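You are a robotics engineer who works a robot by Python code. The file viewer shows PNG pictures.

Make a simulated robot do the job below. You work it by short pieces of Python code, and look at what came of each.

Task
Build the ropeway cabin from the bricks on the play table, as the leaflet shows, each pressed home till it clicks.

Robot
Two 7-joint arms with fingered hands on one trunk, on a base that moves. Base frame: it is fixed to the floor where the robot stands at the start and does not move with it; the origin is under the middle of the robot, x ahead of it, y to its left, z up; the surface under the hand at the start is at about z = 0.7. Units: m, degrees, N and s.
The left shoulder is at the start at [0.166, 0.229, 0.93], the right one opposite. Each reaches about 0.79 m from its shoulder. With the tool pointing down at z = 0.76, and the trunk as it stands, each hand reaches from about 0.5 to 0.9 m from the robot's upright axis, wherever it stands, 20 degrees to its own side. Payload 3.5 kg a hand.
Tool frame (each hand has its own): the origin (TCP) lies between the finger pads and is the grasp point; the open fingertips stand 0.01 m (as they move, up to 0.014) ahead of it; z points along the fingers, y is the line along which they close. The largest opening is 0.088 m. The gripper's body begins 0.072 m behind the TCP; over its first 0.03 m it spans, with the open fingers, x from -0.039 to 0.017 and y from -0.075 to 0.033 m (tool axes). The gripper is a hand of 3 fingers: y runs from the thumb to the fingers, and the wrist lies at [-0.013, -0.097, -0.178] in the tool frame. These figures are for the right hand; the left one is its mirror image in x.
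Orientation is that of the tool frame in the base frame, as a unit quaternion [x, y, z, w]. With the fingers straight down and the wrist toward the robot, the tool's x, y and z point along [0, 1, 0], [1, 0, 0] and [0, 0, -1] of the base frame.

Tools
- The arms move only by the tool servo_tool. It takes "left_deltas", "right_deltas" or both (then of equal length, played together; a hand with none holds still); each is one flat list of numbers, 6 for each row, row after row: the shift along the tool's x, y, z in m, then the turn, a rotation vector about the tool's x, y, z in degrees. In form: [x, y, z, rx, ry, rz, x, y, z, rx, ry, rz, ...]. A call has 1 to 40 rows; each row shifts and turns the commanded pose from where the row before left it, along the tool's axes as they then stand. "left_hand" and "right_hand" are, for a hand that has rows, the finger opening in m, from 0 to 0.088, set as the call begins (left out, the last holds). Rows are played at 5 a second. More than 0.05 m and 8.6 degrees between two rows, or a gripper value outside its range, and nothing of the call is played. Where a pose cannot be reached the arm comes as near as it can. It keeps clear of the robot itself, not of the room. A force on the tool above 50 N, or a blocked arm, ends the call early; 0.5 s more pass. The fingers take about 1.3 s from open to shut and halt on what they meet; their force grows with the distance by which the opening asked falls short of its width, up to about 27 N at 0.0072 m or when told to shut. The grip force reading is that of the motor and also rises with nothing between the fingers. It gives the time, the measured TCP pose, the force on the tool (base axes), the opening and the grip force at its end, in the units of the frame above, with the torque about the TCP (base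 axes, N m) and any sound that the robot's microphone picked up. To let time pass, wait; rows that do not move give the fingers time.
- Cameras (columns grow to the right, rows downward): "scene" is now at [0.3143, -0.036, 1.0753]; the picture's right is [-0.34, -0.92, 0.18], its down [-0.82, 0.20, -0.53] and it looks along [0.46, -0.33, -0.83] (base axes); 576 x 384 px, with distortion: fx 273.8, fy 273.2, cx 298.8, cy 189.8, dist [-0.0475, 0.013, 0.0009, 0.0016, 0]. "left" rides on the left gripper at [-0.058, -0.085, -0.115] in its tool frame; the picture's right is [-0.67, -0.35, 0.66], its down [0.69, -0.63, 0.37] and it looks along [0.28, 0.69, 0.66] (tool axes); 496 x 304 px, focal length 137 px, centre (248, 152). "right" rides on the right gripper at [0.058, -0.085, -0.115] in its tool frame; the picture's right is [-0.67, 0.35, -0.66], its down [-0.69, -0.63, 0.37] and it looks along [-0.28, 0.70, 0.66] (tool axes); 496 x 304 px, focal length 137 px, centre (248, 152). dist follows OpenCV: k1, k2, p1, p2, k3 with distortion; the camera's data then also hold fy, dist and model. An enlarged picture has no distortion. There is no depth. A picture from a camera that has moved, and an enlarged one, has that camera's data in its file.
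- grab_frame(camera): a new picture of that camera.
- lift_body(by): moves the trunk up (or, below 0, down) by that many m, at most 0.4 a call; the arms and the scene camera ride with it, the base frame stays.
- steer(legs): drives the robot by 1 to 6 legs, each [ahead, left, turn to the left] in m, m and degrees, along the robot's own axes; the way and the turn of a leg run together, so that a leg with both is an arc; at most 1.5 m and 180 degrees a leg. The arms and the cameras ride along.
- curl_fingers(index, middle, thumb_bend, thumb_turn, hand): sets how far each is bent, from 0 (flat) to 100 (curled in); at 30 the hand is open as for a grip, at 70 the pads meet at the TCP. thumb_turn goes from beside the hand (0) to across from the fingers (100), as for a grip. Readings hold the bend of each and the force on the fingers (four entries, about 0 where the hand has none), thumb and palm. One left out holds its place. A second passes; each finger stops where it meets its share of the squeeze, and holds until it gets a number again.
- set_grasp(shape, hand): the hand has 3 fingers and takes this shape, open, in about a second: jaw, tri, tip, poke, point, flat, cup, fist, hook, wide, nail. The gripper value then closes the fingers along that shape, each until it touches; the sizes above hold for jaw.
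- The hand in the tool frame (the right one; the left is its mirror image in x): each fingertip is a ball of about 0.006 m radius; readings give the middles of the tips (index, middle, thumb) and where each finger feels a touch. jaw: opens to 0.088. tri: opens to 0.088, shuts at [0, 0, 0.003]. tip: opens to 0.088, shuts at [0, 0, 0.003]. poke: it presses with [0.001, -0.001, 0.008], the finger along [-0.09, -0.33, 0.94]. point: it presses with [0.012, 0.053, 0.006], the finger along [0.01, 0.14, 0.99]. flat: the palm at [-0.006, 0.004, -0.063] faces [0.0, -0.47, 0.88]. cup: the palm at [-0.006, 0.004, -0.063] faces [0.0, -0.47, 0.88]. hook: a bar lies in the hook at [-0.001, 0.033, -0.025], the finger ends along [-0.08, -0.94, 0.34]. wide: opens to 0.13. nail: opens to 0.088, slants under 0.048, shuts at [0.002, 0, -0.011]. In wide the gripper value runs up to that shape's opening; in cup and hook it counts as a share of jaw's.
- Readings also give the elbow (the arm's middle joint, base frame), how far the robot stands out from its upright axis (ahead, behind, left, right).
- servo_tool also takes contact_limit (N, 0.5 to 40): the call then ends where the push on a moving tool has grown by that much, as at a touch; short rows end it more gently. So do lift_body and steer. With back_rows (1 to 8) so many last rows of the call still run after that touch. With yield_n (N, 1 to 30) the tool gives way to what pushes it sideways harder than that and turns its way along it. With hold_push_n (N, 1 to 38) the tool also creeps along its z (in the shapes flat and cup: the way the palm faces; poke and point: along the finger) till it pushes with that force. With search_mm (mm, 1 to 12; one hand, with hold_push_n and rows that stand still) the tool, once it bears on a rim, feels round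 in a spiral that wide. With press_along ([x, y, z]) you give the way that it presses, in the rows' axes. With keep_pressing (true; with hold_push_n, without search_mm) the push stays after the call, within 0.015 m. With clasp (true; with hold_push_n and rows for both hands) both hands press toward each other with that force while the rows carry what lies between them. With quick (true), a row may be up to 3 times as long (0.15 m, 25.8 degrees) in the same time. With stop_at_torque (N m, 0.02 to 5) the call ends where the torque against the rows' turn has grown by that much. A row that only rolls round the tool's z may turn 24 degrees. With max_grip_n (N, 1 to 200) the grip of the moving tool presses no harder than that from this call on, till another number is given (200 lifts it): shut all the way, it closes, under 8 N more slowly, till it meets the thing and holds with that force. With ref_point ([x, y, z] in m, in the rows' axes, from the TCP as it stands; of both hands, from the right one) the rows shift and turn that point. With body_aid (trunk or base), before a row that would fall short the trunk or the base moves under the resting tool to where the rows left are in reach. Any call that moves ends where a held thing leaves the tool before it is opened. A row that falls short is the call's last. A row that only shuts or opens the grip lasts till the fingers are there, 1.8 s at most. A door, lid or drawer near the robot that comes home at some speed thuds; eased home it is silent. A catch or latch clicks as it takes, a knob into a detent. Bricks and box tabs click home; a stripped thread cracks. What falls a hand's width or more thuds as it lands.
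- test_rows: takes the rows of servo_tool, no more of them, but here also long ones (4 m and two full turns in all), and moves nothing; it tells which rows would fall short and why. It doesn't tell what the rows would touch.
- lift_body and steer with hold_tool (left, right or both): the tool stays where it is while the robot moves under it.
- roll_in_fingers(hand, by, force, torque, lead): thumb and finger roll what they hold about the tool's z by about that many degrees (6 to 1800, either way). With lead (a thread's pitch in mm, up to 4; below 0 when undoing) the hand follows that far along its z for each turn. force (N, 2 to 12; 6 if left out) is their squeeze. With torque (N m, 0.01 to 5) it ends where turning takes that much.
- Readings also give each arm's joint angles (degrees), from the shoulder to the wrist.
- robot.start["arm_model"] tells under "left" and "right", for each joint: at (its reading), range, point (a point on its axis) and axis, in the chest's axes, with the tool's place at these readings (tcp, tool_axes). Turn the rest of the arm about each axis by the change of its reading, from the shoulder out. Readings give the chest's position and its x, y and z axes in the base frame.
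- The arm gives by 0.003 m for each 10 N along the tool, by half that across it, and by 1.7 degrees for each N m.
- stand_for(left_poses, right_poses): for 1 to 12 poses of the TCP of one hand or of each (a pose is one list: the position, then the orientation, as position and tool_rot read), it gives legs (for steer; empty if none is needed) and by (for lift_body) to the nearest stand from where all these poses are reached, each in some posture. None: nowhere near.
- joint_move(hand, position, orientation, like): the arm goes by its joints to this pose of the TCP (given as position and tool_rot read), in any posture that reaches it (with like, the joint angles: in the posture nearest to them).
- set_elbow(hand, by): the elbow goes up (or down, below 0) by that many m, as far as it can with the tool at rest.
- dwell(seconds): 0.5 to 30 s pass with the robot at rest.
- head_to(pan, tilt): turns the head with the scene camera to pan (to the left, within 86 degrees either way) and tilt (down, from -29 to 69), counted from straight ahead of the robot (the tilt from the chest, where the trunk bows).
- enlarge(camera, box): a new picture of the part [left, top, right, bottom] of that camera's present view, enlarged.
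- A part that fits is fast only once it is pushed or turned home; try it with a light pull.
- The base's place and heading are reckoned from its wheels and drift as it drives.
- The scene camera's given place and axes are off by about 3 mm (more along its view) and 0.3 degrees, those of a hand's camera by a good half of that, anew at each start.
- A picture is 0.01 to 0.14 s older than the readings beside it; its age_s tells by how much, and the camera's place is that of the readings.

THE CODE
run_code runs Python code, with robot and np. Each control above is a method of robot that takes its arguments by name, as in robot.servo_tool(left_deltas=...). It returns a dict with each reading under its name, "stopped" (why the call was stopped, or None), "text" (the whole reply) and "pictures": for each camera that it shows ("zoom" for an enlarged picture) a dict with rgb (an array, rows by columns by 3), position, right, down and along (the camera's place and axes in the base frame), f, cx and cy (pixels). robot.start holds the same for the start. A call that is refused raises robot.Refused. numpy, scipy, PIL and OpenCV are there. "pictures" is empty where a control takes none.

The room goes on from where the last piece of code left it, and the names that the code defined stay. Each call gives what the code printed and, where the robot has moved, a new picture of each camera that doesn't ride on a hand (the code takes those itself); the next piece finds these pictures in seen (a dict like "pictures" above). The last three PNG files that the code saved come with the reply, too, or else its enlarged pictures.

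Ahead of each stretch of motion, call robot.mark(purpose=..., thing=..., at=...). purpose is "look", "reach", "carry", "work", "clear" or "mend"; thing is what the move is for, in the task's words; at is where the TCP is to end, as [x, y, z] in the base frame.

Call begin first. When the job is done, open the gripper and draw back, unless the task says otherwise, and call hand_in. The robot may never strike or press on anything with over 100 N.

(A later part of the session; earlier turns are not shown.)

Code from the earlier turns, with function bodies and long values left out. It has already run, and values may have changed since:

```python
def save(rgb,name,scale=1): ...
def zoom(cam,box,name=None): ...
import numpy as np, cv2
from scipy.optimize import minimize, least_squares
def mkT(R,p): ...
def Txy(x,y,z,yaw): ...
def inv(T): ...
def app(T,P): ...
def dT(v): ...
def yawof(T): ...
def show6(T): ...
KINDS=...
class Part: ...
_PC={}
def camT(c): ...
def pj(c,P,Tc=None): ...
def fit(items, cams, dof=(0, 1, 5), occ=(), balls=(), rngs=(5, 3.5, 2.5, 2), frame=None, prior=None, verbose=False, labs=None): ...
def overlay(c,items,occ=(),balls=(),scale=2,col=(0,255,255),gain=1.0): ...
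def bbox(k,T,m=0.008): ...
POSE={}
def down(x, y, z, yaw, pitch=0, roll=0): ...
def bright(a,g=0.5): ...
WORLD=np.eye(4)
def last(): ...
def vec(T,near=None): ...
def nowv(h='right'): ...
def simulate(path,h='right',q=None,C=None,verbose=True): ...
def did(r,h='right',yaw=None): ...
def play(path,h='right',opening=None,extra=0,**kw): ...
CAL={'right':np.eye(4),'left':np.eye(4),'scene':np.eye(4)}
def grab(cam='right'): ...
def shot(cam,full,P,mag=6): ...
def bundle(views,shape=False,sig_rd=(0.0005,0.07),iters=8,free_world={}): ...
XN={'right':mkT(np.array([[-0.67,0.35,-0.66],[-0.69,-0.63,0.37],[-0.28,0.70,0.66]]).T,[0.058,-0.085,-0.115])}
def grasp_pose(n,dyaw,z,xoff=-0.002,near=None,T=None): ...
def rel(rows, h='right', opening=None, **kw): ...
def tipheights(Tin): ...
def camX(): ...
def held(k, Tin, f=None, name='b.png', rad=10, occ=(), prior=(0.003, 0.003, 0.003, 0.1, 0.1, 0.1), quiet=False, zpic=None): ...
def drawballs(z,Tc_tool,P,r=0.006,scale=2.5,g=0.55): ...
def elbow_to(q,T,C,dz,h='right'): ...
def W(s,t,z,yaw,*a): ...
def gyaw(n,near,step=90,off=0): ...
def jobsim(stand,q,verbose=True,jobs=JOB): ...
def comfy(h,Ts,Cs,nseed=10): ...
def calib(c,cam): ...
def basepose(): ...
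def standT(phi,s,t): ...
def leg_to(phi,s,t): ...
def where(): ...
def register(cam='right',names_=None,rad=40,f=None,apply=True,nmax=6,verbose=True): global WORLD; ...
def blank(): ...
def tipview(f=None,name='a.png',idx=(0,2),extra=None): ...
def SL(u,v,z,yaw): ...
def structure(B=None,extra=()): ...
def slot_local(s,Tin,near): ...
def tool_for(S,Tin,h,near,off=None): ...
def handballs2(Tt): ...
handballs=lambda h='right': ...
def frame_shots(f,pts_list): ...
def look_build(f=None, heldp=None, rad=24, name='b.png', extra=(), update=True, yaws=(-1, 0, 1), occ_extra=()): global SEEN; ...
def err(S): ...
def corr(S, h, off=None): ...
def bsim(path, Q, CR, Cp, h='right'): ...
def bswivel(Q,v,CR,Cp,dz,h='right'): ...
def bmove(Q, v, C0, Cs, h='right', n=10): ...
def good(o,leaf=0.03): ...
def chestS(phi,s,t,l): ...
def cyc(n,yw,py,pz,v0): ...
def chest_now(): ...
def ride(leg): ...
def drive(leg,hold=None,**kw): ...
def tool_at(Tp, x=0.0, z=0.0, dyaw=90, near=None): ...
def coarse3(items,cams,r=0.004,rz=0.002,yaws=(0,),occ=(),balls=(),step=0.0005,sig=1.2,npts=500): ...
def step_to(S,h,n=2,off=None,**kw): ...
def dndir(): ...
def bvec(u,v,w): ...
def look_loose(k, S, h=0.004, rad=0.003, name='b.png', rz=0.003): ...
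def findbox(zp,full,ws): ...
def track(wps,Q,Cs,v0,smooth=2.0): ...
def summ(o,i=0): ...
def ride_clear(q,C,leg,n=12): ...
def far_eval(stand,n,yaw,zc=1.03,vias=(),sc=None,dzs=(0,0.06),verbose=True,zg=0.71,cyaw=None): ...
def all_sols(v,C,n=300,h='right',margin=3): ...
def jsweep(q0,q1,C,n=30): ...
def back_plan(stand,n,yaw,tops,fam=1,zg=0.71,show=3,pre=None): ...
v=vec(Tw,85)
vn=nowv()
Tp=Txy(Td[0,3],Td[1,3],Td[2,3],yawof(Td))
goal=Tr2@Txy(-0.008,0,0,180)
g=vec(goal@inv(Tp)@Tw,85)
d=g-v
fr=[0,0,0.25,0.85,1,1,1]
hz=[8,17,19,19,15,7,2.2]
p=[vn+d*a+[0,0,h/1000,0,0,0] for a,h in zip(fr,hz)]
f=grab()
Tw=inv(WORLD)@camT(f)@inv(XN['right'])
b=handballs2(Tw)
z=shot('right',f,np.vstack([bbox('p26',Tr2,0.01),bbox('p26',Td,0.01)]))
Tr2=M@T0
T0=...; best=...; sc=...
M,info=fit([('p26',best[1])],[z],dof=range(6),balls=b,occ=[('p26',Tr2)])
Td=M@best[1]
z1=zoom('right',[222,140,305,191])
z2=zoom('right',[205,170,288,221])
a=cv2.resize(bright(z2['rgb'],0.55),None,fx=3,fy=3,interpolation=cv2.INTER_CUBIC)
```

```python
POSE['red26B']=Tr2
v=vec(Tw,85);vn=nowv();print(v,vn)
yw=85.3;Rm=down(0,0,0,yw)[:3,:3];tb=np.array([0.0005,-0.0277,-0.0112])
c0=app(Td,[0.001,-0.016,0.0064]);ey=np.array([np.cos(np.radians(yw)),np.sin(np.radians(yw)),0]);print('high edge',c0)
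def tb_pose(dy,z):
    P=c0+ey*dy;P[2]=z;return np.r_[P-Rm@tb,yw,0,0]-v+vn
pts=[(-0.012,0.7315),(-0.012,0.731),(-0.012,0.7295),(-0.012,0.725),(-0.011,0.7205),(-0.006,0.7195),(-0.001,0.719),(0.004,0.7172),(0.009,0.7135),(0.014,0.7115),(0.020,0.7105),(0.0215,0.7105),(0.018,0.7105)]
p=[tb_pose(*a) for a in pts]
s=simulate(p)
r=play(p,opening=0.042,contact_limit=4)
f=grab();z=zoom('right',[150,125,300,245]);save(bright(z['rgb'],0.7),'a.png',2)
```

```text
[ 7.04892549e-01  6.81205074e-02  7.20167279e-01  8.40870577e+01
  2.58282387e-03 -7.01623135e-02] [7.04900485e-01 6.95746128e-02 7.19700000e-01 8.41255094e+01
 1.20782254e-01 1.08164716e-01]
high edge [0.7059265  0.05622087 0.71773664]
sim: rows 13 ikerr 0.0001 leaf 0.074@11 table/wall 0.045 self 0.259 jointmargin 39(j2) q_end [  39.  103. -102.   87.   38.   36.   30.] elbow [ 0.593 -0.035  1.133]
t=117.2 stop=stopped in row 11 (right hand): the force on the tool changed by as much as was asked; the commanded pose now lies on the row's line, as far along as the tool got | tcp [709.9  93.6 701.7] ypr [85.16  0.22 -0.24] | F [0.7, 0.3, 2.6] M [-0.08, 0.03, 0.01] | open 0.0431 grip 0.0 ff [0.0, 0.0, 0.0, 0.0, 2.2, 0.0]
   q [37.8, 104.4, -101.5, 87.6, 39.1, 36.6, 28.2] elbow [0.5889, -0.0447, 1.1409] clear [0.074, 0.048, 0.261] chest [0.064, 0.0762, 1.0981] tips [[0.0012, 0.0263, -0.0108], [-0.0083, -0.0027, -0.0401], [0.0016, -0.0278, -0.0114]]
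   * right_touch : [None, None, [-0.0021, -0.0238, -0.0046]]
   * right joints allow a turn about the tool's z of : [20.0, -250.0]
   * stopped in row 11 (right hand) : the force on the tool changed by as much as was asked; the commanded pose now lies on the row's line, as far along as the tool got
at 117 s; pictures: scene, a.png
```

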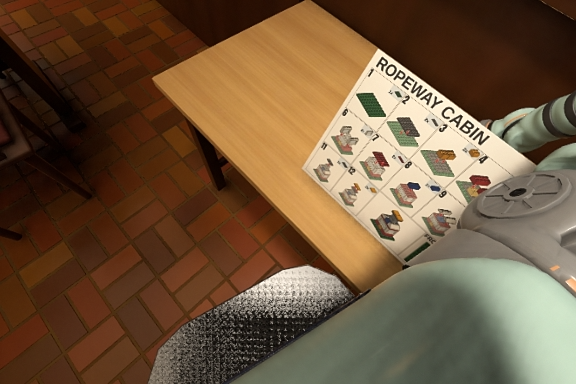

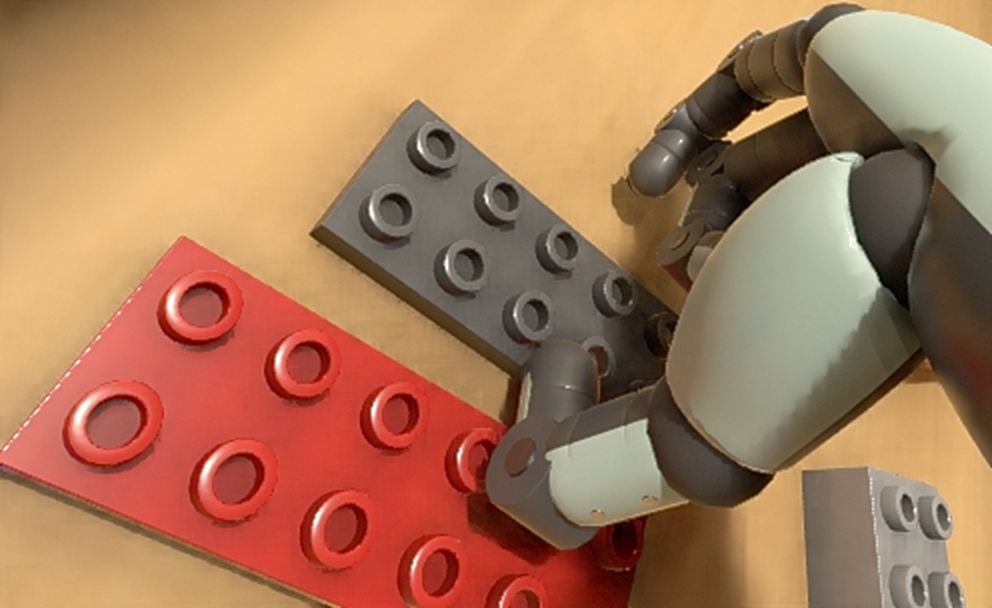

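```python
def find3(k,T0,z,b,r=0.008,yaws=(-9,-6,-3,0,3,6,9),occ=(),six=True):
    M,sc=coarse3([(k,T0)],[z],r=r,rz=0,yaws=yaws,balls=b,step=0.001,occ=occ);T=M@T0
    M,info=fit([(k,T)],[z],balls=b,occ=occ);T=M@T
    s='sc %.2f %s frac %s rms %s'%(sc,show6(T),info['frac'],info['rms'])
    if six:
        M,i6=fit([(k,T)],[z],dof=range(6),balls=b,occ=occ,rngs=(3,2.5,2));s+='\n    6dof '+show6(M@T)+' rms %s'%i6['rms']
    print(k,s);return T
f=grab();Tw=inv(WORLD)@camT(f)@inv(XN['right']);b=handballs2(Tw)
T0=Txy(0.707,0.084,0.7,-5)
z=shot('right',f,np.vstack([bbox('p26',Tr2,0.004),bbox('p26',T0,0.01)]))
Tr2=find3('p26',Tr2,z,b);Td=find3('p26',T0,z,b,occ=[('p26',Tr2)])
Tin=inv(Tw)@Td;print(show6(Tin));tipheights(Tin)
print((app(inv(Tr2)@Td,[(sx*0.048,sy*0.016,0) for sx in (-1,1) for sy in (-1,1)])*1000).round(1))
save(overlay(z,[('p26',Tr2),('p26',Td)],(),b,gain=1.3)['rgb'],'a.png')
```

```text
p26 sc 0.86 xyz(mm) [692.67  39.44 700.  ] ypr [-177.9    0.     0. ] frac 0.85 rms 0.76
    6dof xyz(mm) [692.92  39.64 699.12] ypr [-1.7788e+02  4.0000e-01 -2.0000e-02] rms 0.68
p26 sc 0.87 xyz(mm) [706.61  81.36 700.  ] ypr [-0.66  0.    0.  ] frac 0.91 rms 0.6
    6dof xyz(mm) [706.9   81.5  699.61] ypr [-0.97 -0.75 -0.77] rms 0.52
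xyz(mm) [  1.16 -12.07   1.62] ypr [ 1.7594e+02 -7.0000e-02 -1.7987e+02]
tips in part frame (mm) [[2.7, 38.3, 12.3], [10.1, 8.8, 41.7], [-1.6, -15.6, 13.1]]
[[ 33.3 -27.7   0. ]
 [ 31.7 -59.7   0. ]
 [-62.6 -23.1   0. ]
 [-64.2 -55.    0. ]]
at 117 s; pictures: a.png
```

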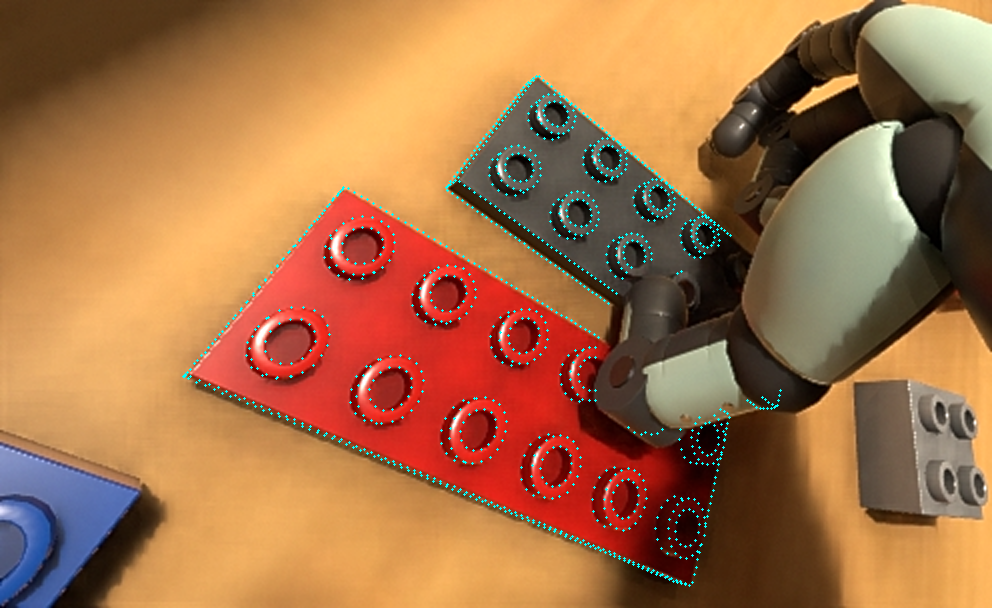

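```python
POSE['red26B']=Tr2
r=rel([(0,3,-0.4),(0.5,5,0),(0.5,6,0),(0,4,0),(0,0,-1),(0,-4,-1.5,0,0,-1),(0,-6,0,0,0,-1.5)],contact_limit=6)
f=grab();Tw=inv(WORLD)@camT(f)@inv(XN['right']);b=handballs2(Tw)
T0=Txy(0,0.016,0,0)@Td
z=shot('right',f,np.vstack([bbox('p26',Tr2,0.004),bbox('p26',T0,0.01)]))
Tr2=find3('p26',Tr2,z,b,r=0.004);Td=find3('p26',T0,z,b,occ=[('p26',Tr2)],yaws=range(-12,13,3))
Tin=inv(Tw)@Td;print(show6(Tin));tipheights(Tin)
print((app(inv(Tr2)@Td,[(sx*0.048,sy*0.016,0) for sx in (-1,1) for sy in (-1,1)])*1000).round(1))
save(overlay(z,[('p26',Tr2),('p26',Td)],(),b,gain=1.3)['rgb'],'a.png')
```

```text
t=119.0 stop=None | tcp [709.6 101.4 702. ] ypr [87.68  0.12  0.11] | F [-0.7, -0.8, -1.1] M [0.01, -0.03, -0.02] | open 0.0417 grip 0.1 ff [0.0, 0.1, 0.1, 0.0, 0.0, 0.0]
   q [38.6, 103.8, -101.0, 86.5, 34.7, 37.1, 30.4] elbow [0.5894, -0.0435, 1.1377] clear [0.077, 0.048, 0.261] chest [0.0643, 0.076, 1.0981] tips [[0.0012, 0.0263, -0.0108], [-0.0083, -0.0027, -0.0401], [-0.0003, -0.028, -0.0109]]
   * right joints allow a turn about the tool's z of : [20.0, -250.0]
p26 sc 0.95 xyz(mm) [692.72  39.4  700.  ] ypr [-177.9    0.     0. ] frac 0.95 rms 0.7
    6dof xyz(mm) [692.91  39.44 699.71] ypr [-1.7806e+02  8.6000e-01 -1.0000e-01] rms 0.64
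p26 sc 0.90 xyz(mm) [708.07  97.25 700.  ] ypr [-2.98  0.    0.  ] frac 0.9 rms 0.48
    6dof xyz(mm) [708.14  97.03 700.19] ypr [-3.33 -0.63 -0.68] rms 0.46
xyz(mm) [ 0.84 -3.02  2.52] ypr [-1.7937e+02 -1.5000e-01 -1.7998e+02]
tips in part frame (mm) [[-0.7, 29.3, 13.3], [9.0, 0.4, 42.6], [1.4, -25.0, 13.4]]
[[ 31.8 -45.6   0. ]
 [ 28.9 -77.4   0. ]
 [-63.9 -37.1   0. ]
 [-66.7 -68.9   0. ]]
at 119 s; pictures: scene, a.png
```

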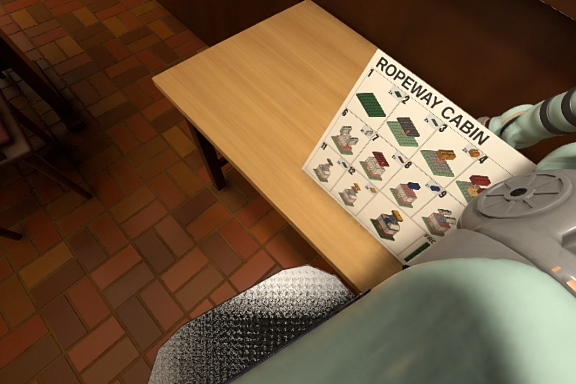

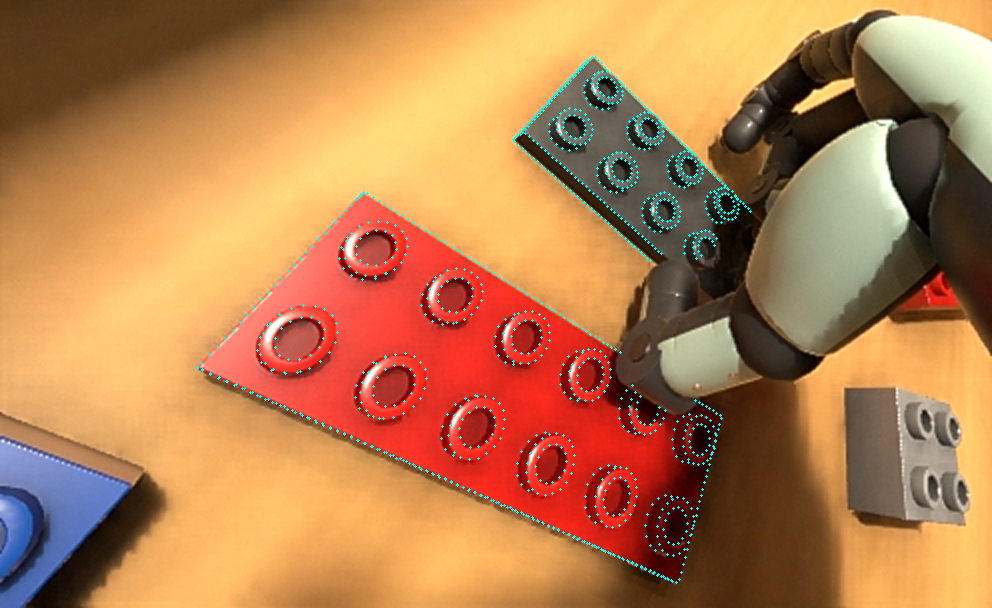

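```python
POSE['red26B']=Tr2;POSE['dark26B']=Td
r=rel([(0.4,-0.7,2,0,0,0.3),(0.3,-0.6,2,0,0,0.3)]+[(0,0,0.6)]*7,contact_limit=2.5)
r=rel([(0,0,0)]*5,opening=0.0,max_grip_n=4,hold_push_n=3)
f=grab();Tin,z=held('p26',mkT(np.eye(3),[-0.0007,0.0013,-0.0064])@Tin,f);tipheights(Tin)
```

```text
t=121.2 stop=stopped in row 8 (right hand): the force on the tool changed by as much as was asked; the commanded pose now lies on the row's line, as far along as the tool got | tcp [707.2 100.  696. ] ypr [87.34  0.23  0.11] | F [-0.6, 1.2, -0.1] M [-0.02, -0.01, -0.01] | open 0.0417 grip 0.1 ff [0.0, 0.0, 0.1, 0.0, 0.1, 0.1]
   q [37.9, 103.0, -100.8, 86.2, 36.3, 37.0, 29.4] elbow [0.5921, -0.0387, 1.1326] clear [0.073, 0.042, 0.261] chest [0.0642, 0.0762, 1.0981] tips [[0.0012, 0.0263, -0.0108], [-0.0083, -0.0027, -0.0401], [-0.0003, -0.028, -0.0109]]
   * right joints allow a turn about the tool's z of : [20.0, -250.0]
   * stopped in row 8 (right hand) : the force on the tool changed by as much as was asked; the commanded pose now lies on the row's line, as far along as the tool got
t=123.5 stop=None | tcp [708.3  99.  696. ] ypr [87.34  0.23  0.11] | F [1.0, -0.9, 2.8] M [0.02, 0.02, 0.02] | open 0.0265 grip 4.3 ff [6.5, 0.1, 0.1, 0.1, 5.8, 0.1]
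   q [37.8, 102.8, -100.8, 86.0, 36.3, 37.1, 29.3] elbow [0.5906, -0.0401, 1.1317] clear [0.074, 0.042, 0.261] chest [0.0639, 0.076, 1.0982] tips [[0.0005, 0.0179, -0.0107], [-0.0075, -0.0024, -0.0448], [0.0012, -0.0214, -0.0107]]
   * left_mean force : [-0.21, -0.06, 0.06]
   * right_mean force : [0.51, -0.82, 3.23]
   * right_touch : [[0.0018, 0.0141, -0.0091], None, [0.0013, -0.0179, -0.0109]]
   * right joints allow a turn about the tool's z of : [20.0, -250.0]
held p26 xyz(mm) [-0.45 -2.57 -4.19] ypr [179.63   0.54 179.67] sd [0.09 0.21 0.26 0.33 0.3  0.21] frac 0.91 rms 0.61
tips in part frame (mm) [[-0.8, 20.4, 6.6], [7.4, -0.1, 40.5], [-1.7, -18.9, 6.4]]
at 124 s; pictures: scene, b.png
```

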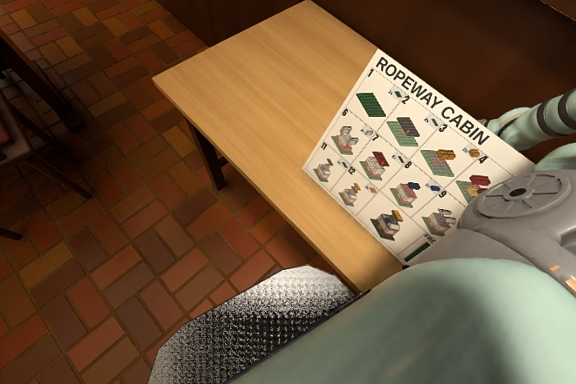

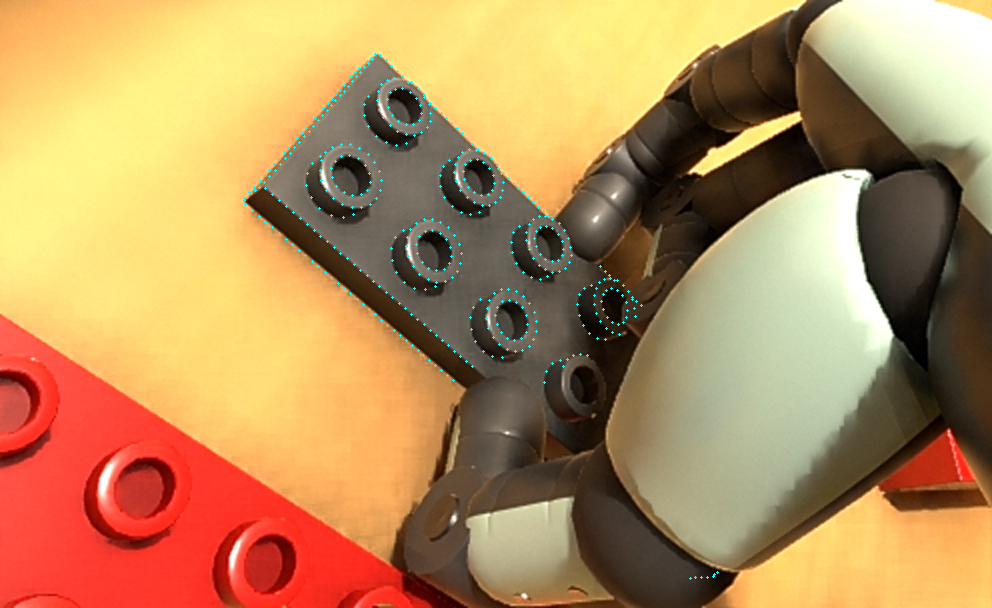

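```python
Tw=inv(WORLD)@camT(f)@inv(XN['right']);v=vec(Tw,85);vn=nowv()
Tp=Tw@Tin;Tp=Txy(Tp[0,3],Tp[1,3],Tp[2,3],yawof(Tp))
goal=Tr2@Txy(-0.008,0,0,180);goal[2,3]=Tp[2,3]
g=vec(goal@inv(Tp)@Tw,85);d=g-v;print(d)
fr=[0,0.05,0.45,0.9,1,1];hz=[12,26,30,28,20,14.5]
p=[vn+d*a+[0,0,h/1000,0,0,0] for a,h in zip(fr,hz)]
r=play(p)
f=grab();z=zoom('right',[150,125,300,245]);save(bright(z['rgb'],0.7),'a.png',2)
Tin2,z=held('p26',Tin,f,rad=20);tipheights(Tin2)
```

```text
[-8.56894490e-03 -5.78543969e-02  0.00000000e+00  4.55143846e+00
 -2.77555756e-17  0.00000000e+00]
t=125.1 stop=None | tcp [699.5  42.9 709.7] ypr [91.81  0.   -0.34] | F [-0.2, 0.1, 0.8] M [-0.05, 0.02, 0.04] | open 0.0260 grip 4.4 ff [4.2, 0.0, 0.1, 0.0, 5.2, 0.0]
   q [32.3, 106.5, -103.4, 86.5, 34.4, 48.3, 18.7] elbow [0.5848, -0.055, 1.1496] clear [0.081, 0.056, 0.26] chest [0.064, 0.076, 1.0982] tips [[0.0006, 0.0179, -0.0102], [-0.0075, -0.0024, -0.0448], [0.0012, -0.0214, -0.0107]]
   * right_touch : [[-0.0005, 0.0141, -0.0073], None, [-0.0012, -0.0178, -0.0042]]
   * right joints allow a turn about the tool's z of : [80.0, -240.0]
held p26 xyz(mm) [-0.5  -2.39 -1.22] ypr [ 179.39    0.22 -176.51] sd [0.08 0.2  0.25 0.32 0.32 0.21] frac 0.9 rms 0.47
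tips in part frame (mm) [[-0.8, 20.8, 7.7], [7.2, 2.6, 43.5], [-1.9, -18.4, 10.6]]
at 125 s; pictures: scene, a.png, b.png
```

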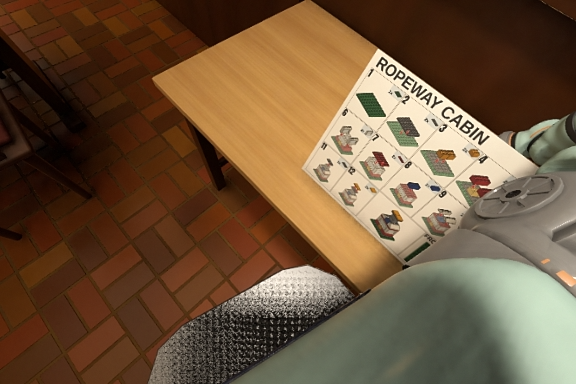

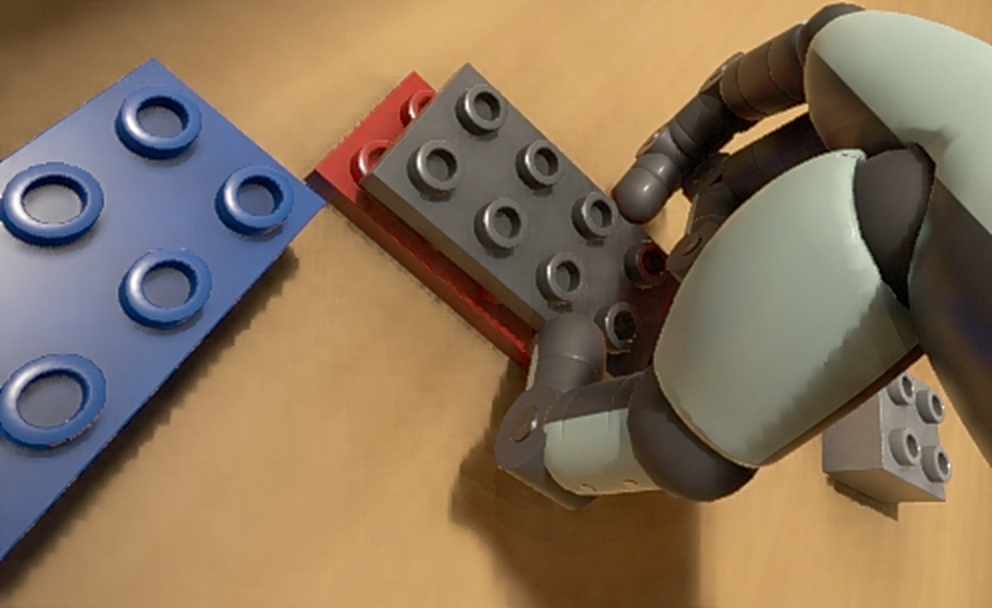

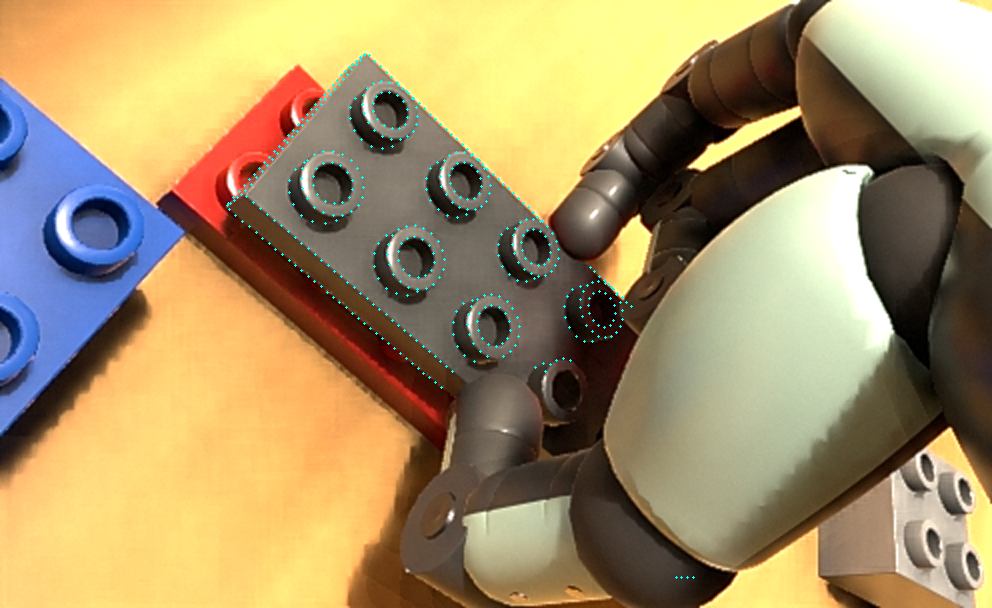

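```python
r=rel([(0,0,0.4),(0,0,0),(0,0,0),(0,0,-3),(0,0,-5),(0,0,-5)],opening=0.044)
r=did(robot.set_grasp(shape='jaw',hand='right'))
f=grab();Tw=inv(WORLD)@camT(f)@inv(XN['right']);b=handballs2(Tw)
T0=goal.copy();T0[2,3]=0.7104
z=shot('right',f,bbox('p26',T0,0.012))
Td=find3('p26',T0,z,b,r=0.005,yaws=(-3,-1.5,0,1.5,3));Tin=inv(Tw)@Td;print(show6(Tin))
save(overlay(z,[('p26',Tr2),('p26',Td)],(),b,gain=1.3)['rgb'],'a.png')
```

```text
t=127.6 stop=None | tcp [699.4  42.3 720.6] ypr [91.81 -0.11 -0.35] | F [0.5, 0.4, -0.2] M [-0.02, -0.01, 0.01] | open 0.0430 grip 0.0 ff [0.1, 0.0, 0.0, 0.0, 0.1, 0.1]
   q [32.5, 108.4, -103.0, 87.8, 33.1, 48.4, 20.0] elbow [0.5813, -0.0556, 1.1569] clear [0.084, 0.067, 0.259] chest [0.0641, 0.076, 1.0981] tips [[0.0, 0.0283, -0.01], [-0.0068, -0.0032, -0.0386], [0.0005, -0.03, -0.0101]]
   * right joints allow a turn about the tool's z of : [80.0, -240.0]
t=128.5 stop=None | tcp [699.4  42.2 720.4] ypr [91.81 -0.11 -0.35] | F [-0.7, -0.5, 0.6] M [-0.04, 0.0, 0.0] | open 0.0818 grip 0.1 ff [0.0, 0.0, 0.0, 0.0, 0.1, 0.0]
   q [32.5, 108.4, -103.1, 87.8, 33.0, 48.4, 20.0] elbow [0.5859, -0.057, 1.1573] clear [0.084, 0.066, 0.259] chest [0.0641, 0.0761, 1.0981] tips [[0.0053, 0.049, 0.0017], [-0.0083, 0.0444, 0.0041], [0.0017, -0.0498, 0.0011]]
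p26 sc 0.41 xyz(mm) [704.51  34.44 710.4 ] ypr [6.12 0.   0.  ] frac 0.47 rms 0.97
    6dof xyz(mm) [705.36  35.11 709.64] ypr [ 5.1  -1.9   1.06] rms 0.94
xyz(mm) [-5.66 -8.05 11.49] ypr [175.62  -0.41 179.77]
at 128 s; pictures: scene, a.png
```

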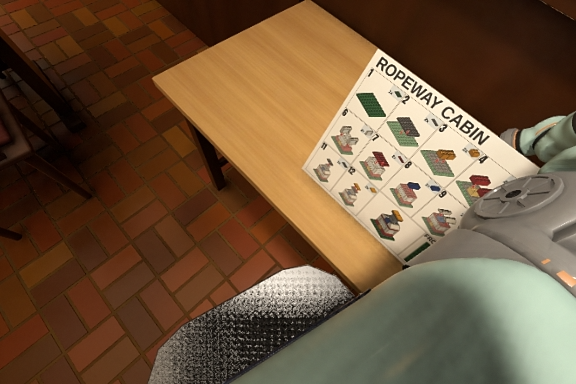

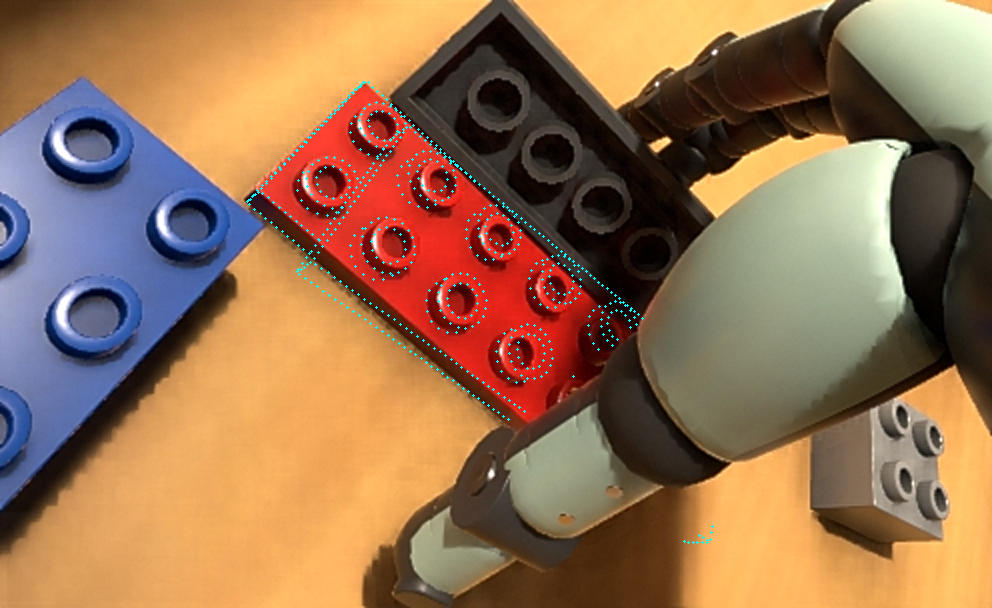

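```python
f=grab();save(f['rgb'],'a.png',2)
z=zoom('right',[190,110,330,200]);save(bright(z['rgb'],0.55),'b.png',3)
print(last()['right_fingertips'],last()['right_finger forces'],last().get('right_touch'))
```

```text
[[0.0053, 0.049, 0.0017], [-0.0083, 0.0444, 0.0041], [0.0017, -0.0498, 0.0011]] [0.0, 0.0, 0.0, 0.0, 0.1, 0.0] None
at 129 s; pictures: a.png, b.png
```

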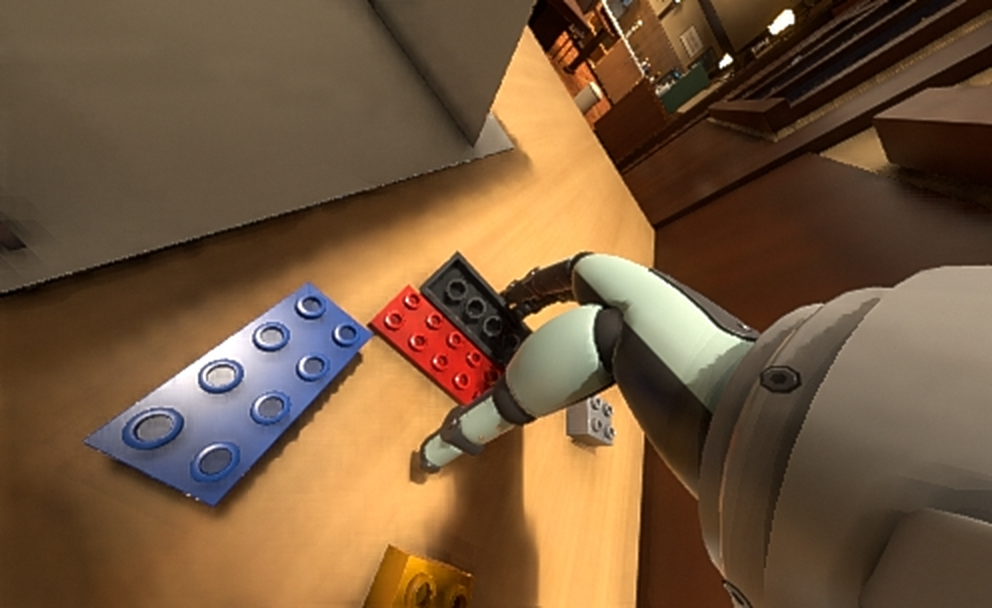

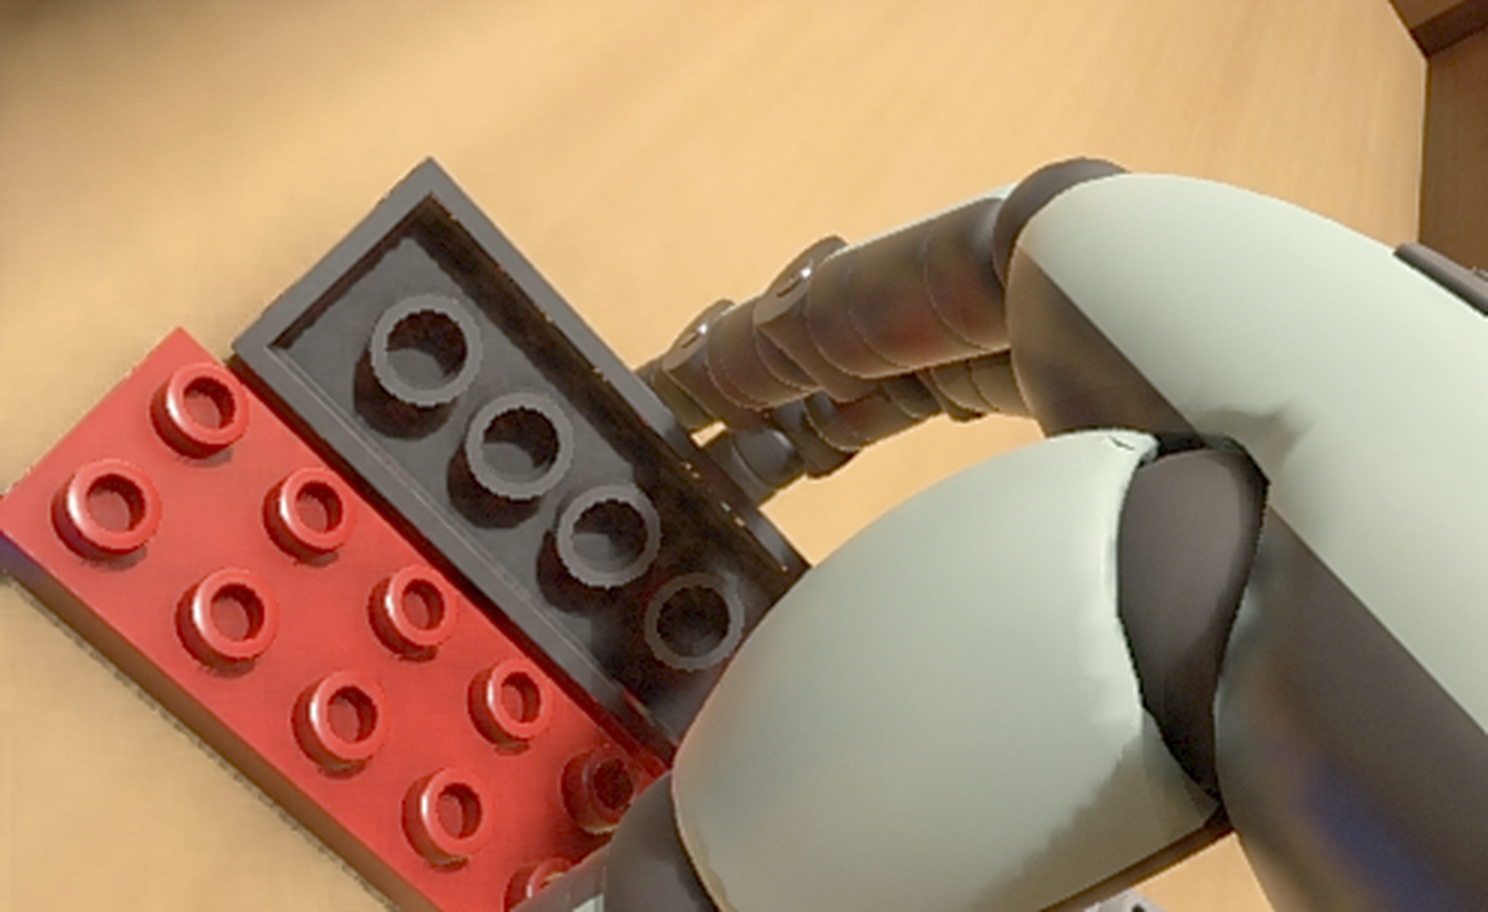

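```python
def under(kind_):
    # the same part, with the rim and tubes of its underside as extra edges
    pt=Part(kind_);nx,ny=KINDS[kind_][:2];P=[];D=[]
    for i in range(nx-1):
        x=(i-(nx-2)/2)*0.016
        for r_ in (0.0065,0.0048):
            for t in np.arange(20)*2*np.pi/20: P.append([x+r_*np.cos(t),r_*np.sin(t),-0.0001]);D.append([-np.sin(t),np.cos(t),0])
    pt.P=np.vstack([pt.P,P]);pt.D=np.vstack([pt.D,D]);pt.L=np.r_[np.where(pt.L==1,0,pt.L),np.zeros(len(P),int)];return pt
_PC['p26u']=under('p26')
Tw=inv(WORLD)@camT(f)@inv(XN['right']);b=handballs2(Tw)
z=shot('right',f,np.vstack([bbox('p26',Tr2,0.004),bbox('p26',Txy(0,0.02,0.025,0)@Tr2,0.004)]))
Tr2=find3('p26',Tr2,z,b,r=0.004,yaws=(-3,0,3))
best=None
for tilt in (-70,-80,-90,-100,-110):
    T0=Txy(0.70,0.062,0.716,2)@dT(np.r_[0,0,0,np.radians([tilt,0,0])])
    M,sc=coarse3([('p26u',T0)],[z],r=0.01,rz=0.002,yaws=(-6,-3,0,3,6),balls=b[11*2:],step=0.001,occ=[('p26',Tr2)],npts=250)
    print(tilt,sc)
    if best is None or sc>best[0]:best=(sc,M@T0,tilt)
M,info=fit([('p26u',best[1])],[z],dof=range(6),balls=b[22:],occ=[('p26',Tr2)]);Td=M@best[1];print('dark',show6(Td),info)
print((app(Td,[(sx*0.048,sy*0.016,zz) for sx in (-1,1) for sy in (-1,1) for zz in (0,0.0064)])*1000).round(1))
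print(show6(inv(Tw)@Td))
save(overlay(z,[('p26',Tr2),('p26u',Td)],(),b[22:],gain=1.6)['rgb'],'a.png')
```

```text
p26 sc 0.90 xyz(mm) [692.26  38.15 700.  ] ypr [-179.31    0.      0.  ] frac 0.95 rms 0.43
    6dof xyz(mm) [692.32  38.17 700.01] ypr [-1.7954e+02  4.3000e-01 -1.0000e-01] rms 0.42
-70 0.6422307382834345
-80 0.7079616805365812
-90 0.7473514643470455
-100 0.9074302858941005
-110 0.937833204736313
dark xyz(mm) [697.21  65.17 717.22] ypr [  -0.58   -1.45 -110.01] {'n': 318, 'frac': 0.77, 'rms': 0.83, 'x': array([ 0.53, -0.83,  0.22,  0.01, -1.45, -2.58]), 'sd': array([0.1 , 0.38, 0.45, 0.65, 0.48, 0.48])}
[[648.9  71.1 731. ]
 [649.   77.1 728.8]
 [649.6  60.2 701. ]
 [649.7  66.2 698.8]
 [744.9  70.2 733.5]
 [745.   76.2 731.3]
 [745.5  59.2 703.4]
 [745.6  65.2 701.2]]
xyz(mm) [ 0.83 22.92  4.55] ypr [-177.69    1.08   69.72]
at 129 s; pictures: a.png
```

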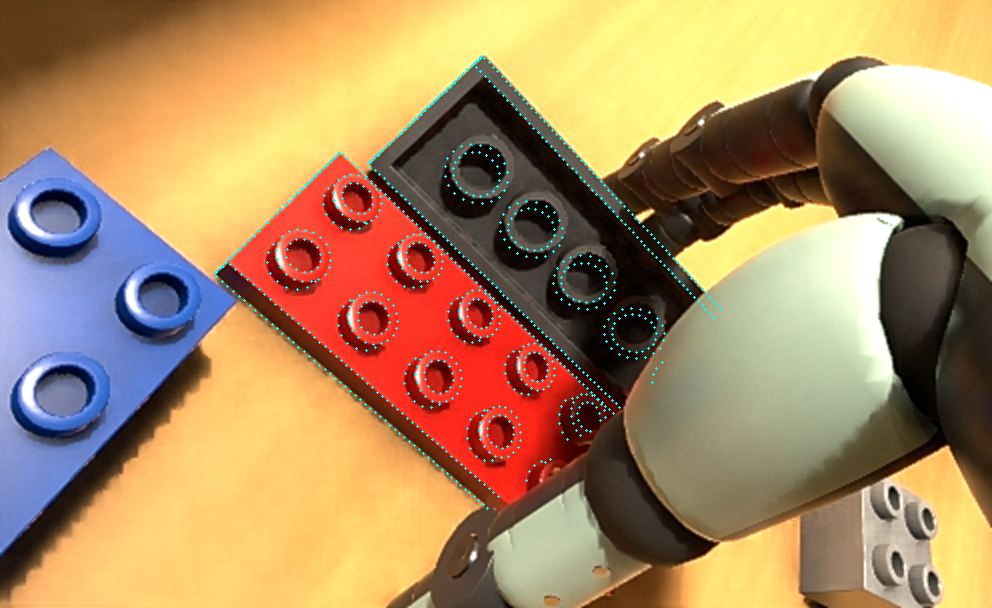

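```python
z=zoom('right',[200,115,283,166]);z['T']=inv(WORLD)@camT(z)@CAL['right']
z2=zoom('right',[215,140,298,191]);z2['T']=inv(WORLD)@camT(z2)@CAL['right']
ims=[]
for zz in (z,z2):
    im=cv2.resize(bright(zz['rgb'],0.45),None,fx=3,fy=3,interpolation=cv2.INTER_CUBIC)
    for tp,col in (([0.005,0.049,0.002],(255,0,0)),([-0.009,0.0497,0.003],(0,255,0)),([-0.009,0.040,0.003],(0,0,255))):
        P=app(Tw,tp);u=(pj(zz,P)[0]+.5)*3-.5;d=app(inv(zz['T']),P)[2];cv2.circle(im,(int(u[0]),int(u[1])),int(zz['f']*3*0.006/d),col,1)
    ims.append(im)
save(ims[0],'a.png');save(ims[1],'b.png')
```

```text
at 129 s; pictures: a.png, b.png
```

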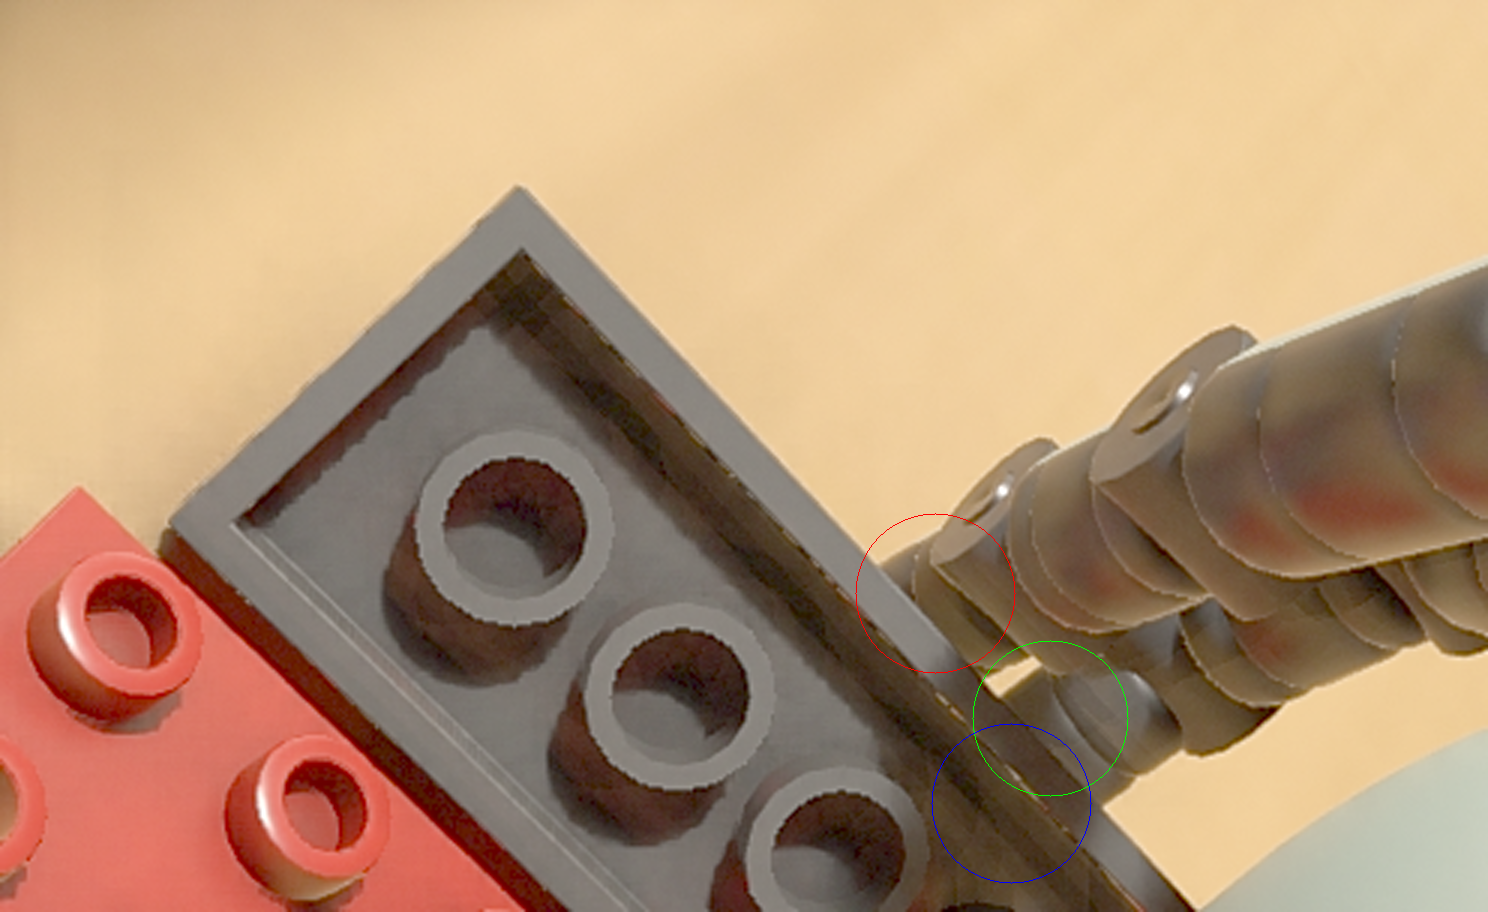

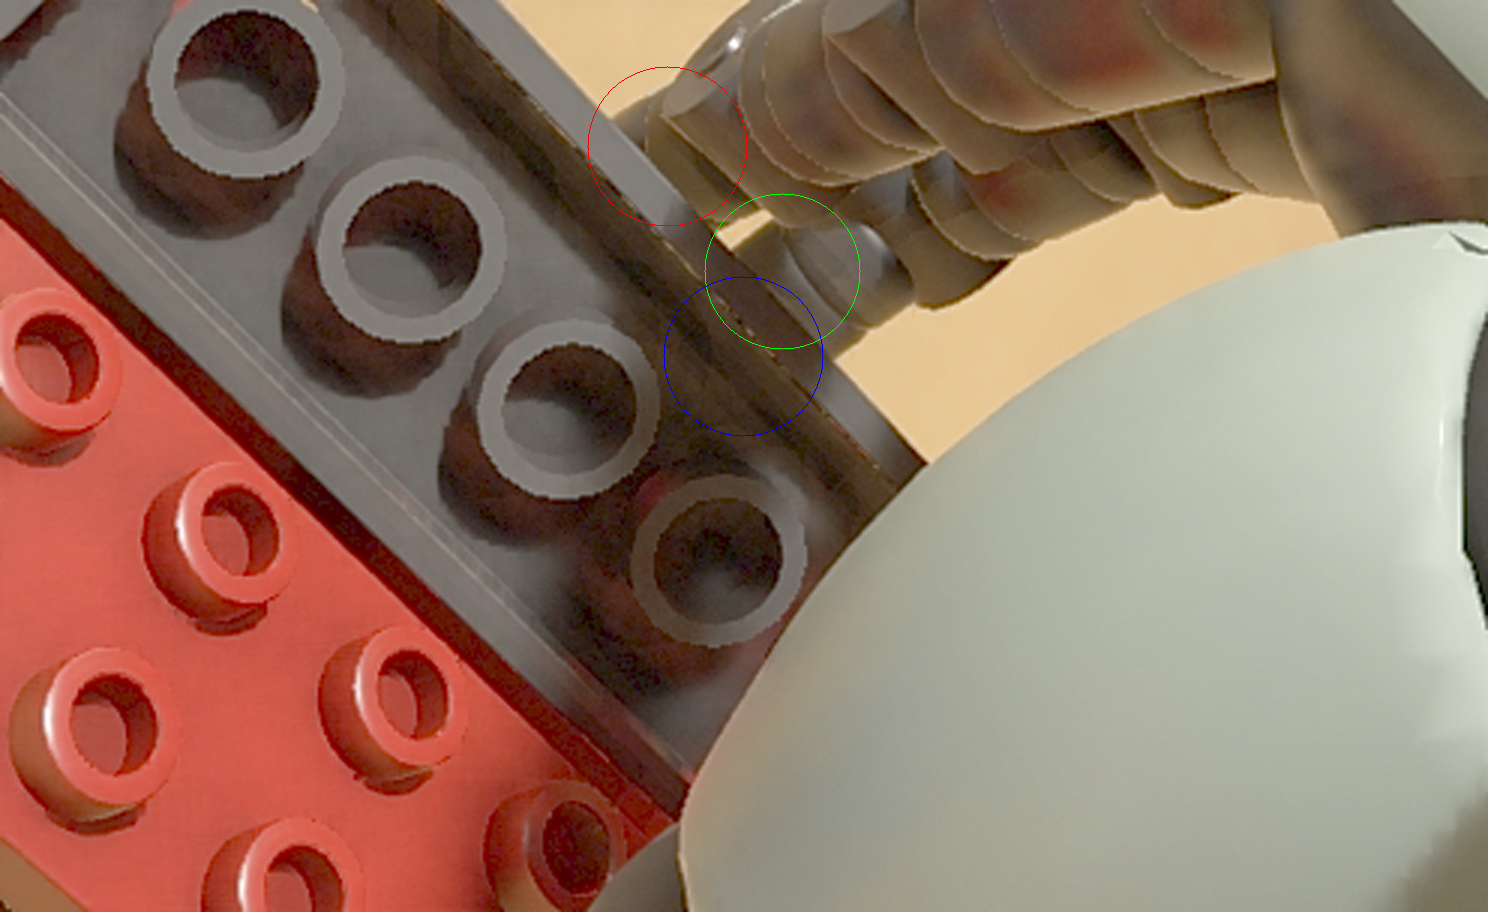

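```python
z=shot('right',f,np.vstack([bbox('p26',Tr2,0.004),bbox('p26',Txy(0,0.02,0.025,0)@Tr2,0.004)]))
zA=z_=zoom('right',[200,115,283,166]);zA['T']=inv(WORLD)@camT(zA)@CAL['right']
pts=np.array([(519,185),(171,522),(515,527),(680,696),(836,859)])/3.0
pts2=np.array([(244,80),(412,249),(568,409),(717,561)])/3.0
loc=np.array([(-0.0479,-0.0159,0),(-0.0479,0.0159,0),(-0.032,0,0),(-0.016,0,0),(0,0,0)]);loc2=np.array([(-0.032,0,0),(-0.016,0,0),(0,0,0),(0.016,0,0)])
eu=np.array([(927,462)])/3.0
for t0 in (-110,-140,-170):
    T0=Txy(0.70,0.07,0.714,0)@dT(np.r_[0,0,0,np.radians([t0,0,0])])
    def res(x):
        T=T0@dT(x);a=pj(z2,app(T,[(0,-0.0159,0),(0.04,-0.0159,0)]));n=(a[1]-a[0])[::-1]*[1,-1];n/=np.linalg.norm(n)
        return np.r_[(pj(zA,app(T,loc))-pts+0.33).ravel(),(pj(z2,app(T,loc2))-pts2+0.33).ravel(),(eu[0]-0.33-a[0])@n]
    s=least_squares(res,np.zeros(6),x_scale=[1e-3]*3+[1e-2]*3);T=T0@dT(s.x);print(t0,show6(T),np.abs(s.fun).max().round(2),np.sqrt(np.mean(s.fun**2)).round(2))
    print((app(T,[(sx*0.048,sy*0.016,zz) for sx in (-1,1) for sy in (-1,1) for zz in (0,0.0064)])*1000).round(1).tolist())
```

```text
-110 xyz(mm) [697.53  68.83 715.87] ypr [  -1.     -1.7  -130.73] 0.97 0.46
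[[649.4, 80.1, 726.6], [649.6, 85.0, 722.4], [649.7, 59.2, 702.3], [649.9, 64.1, 698.1], [745.3, 78.4, 729.4], [745.5, 83.3, 725.2], [745.7, 57.6, 705.2], [745.9, 62.4, 701.0]]
-140 xyz(mm) [697.53  68.83 715.87] ypr [  -1.     -1.7  -130.73] 0.97 0.46
[[649.4, 80.1, 726.6], [649.6, 85.0, 722.4], [649.7, 59.2, 702.3], [649.9, 64.1, 698.1], [745.3, 78.4, 729.4], [745.5, 83.3, 725.2], [745.7, 57.6, 705.2], [745.9, 62.4, 701.0]]
-170 xyz(mm) [697.53  68.83 715.87] ypr [  -1.     -1.7  -130.73] 0.97 0.46
[[649.4, 80.1, 726.6], [649.6, 85.0, 722.4], [649.7, 59.2, 702.3], [649.9, 64.1, 698.1], [745.3, 78.4, 729.4], [745.5, 83.3, 725.2], [745.7, 57.6, 705.2], [745.9, 62.4, 701.0]]
at 129 s; pictures: 506_zoom.png, 507_zoom.png
```

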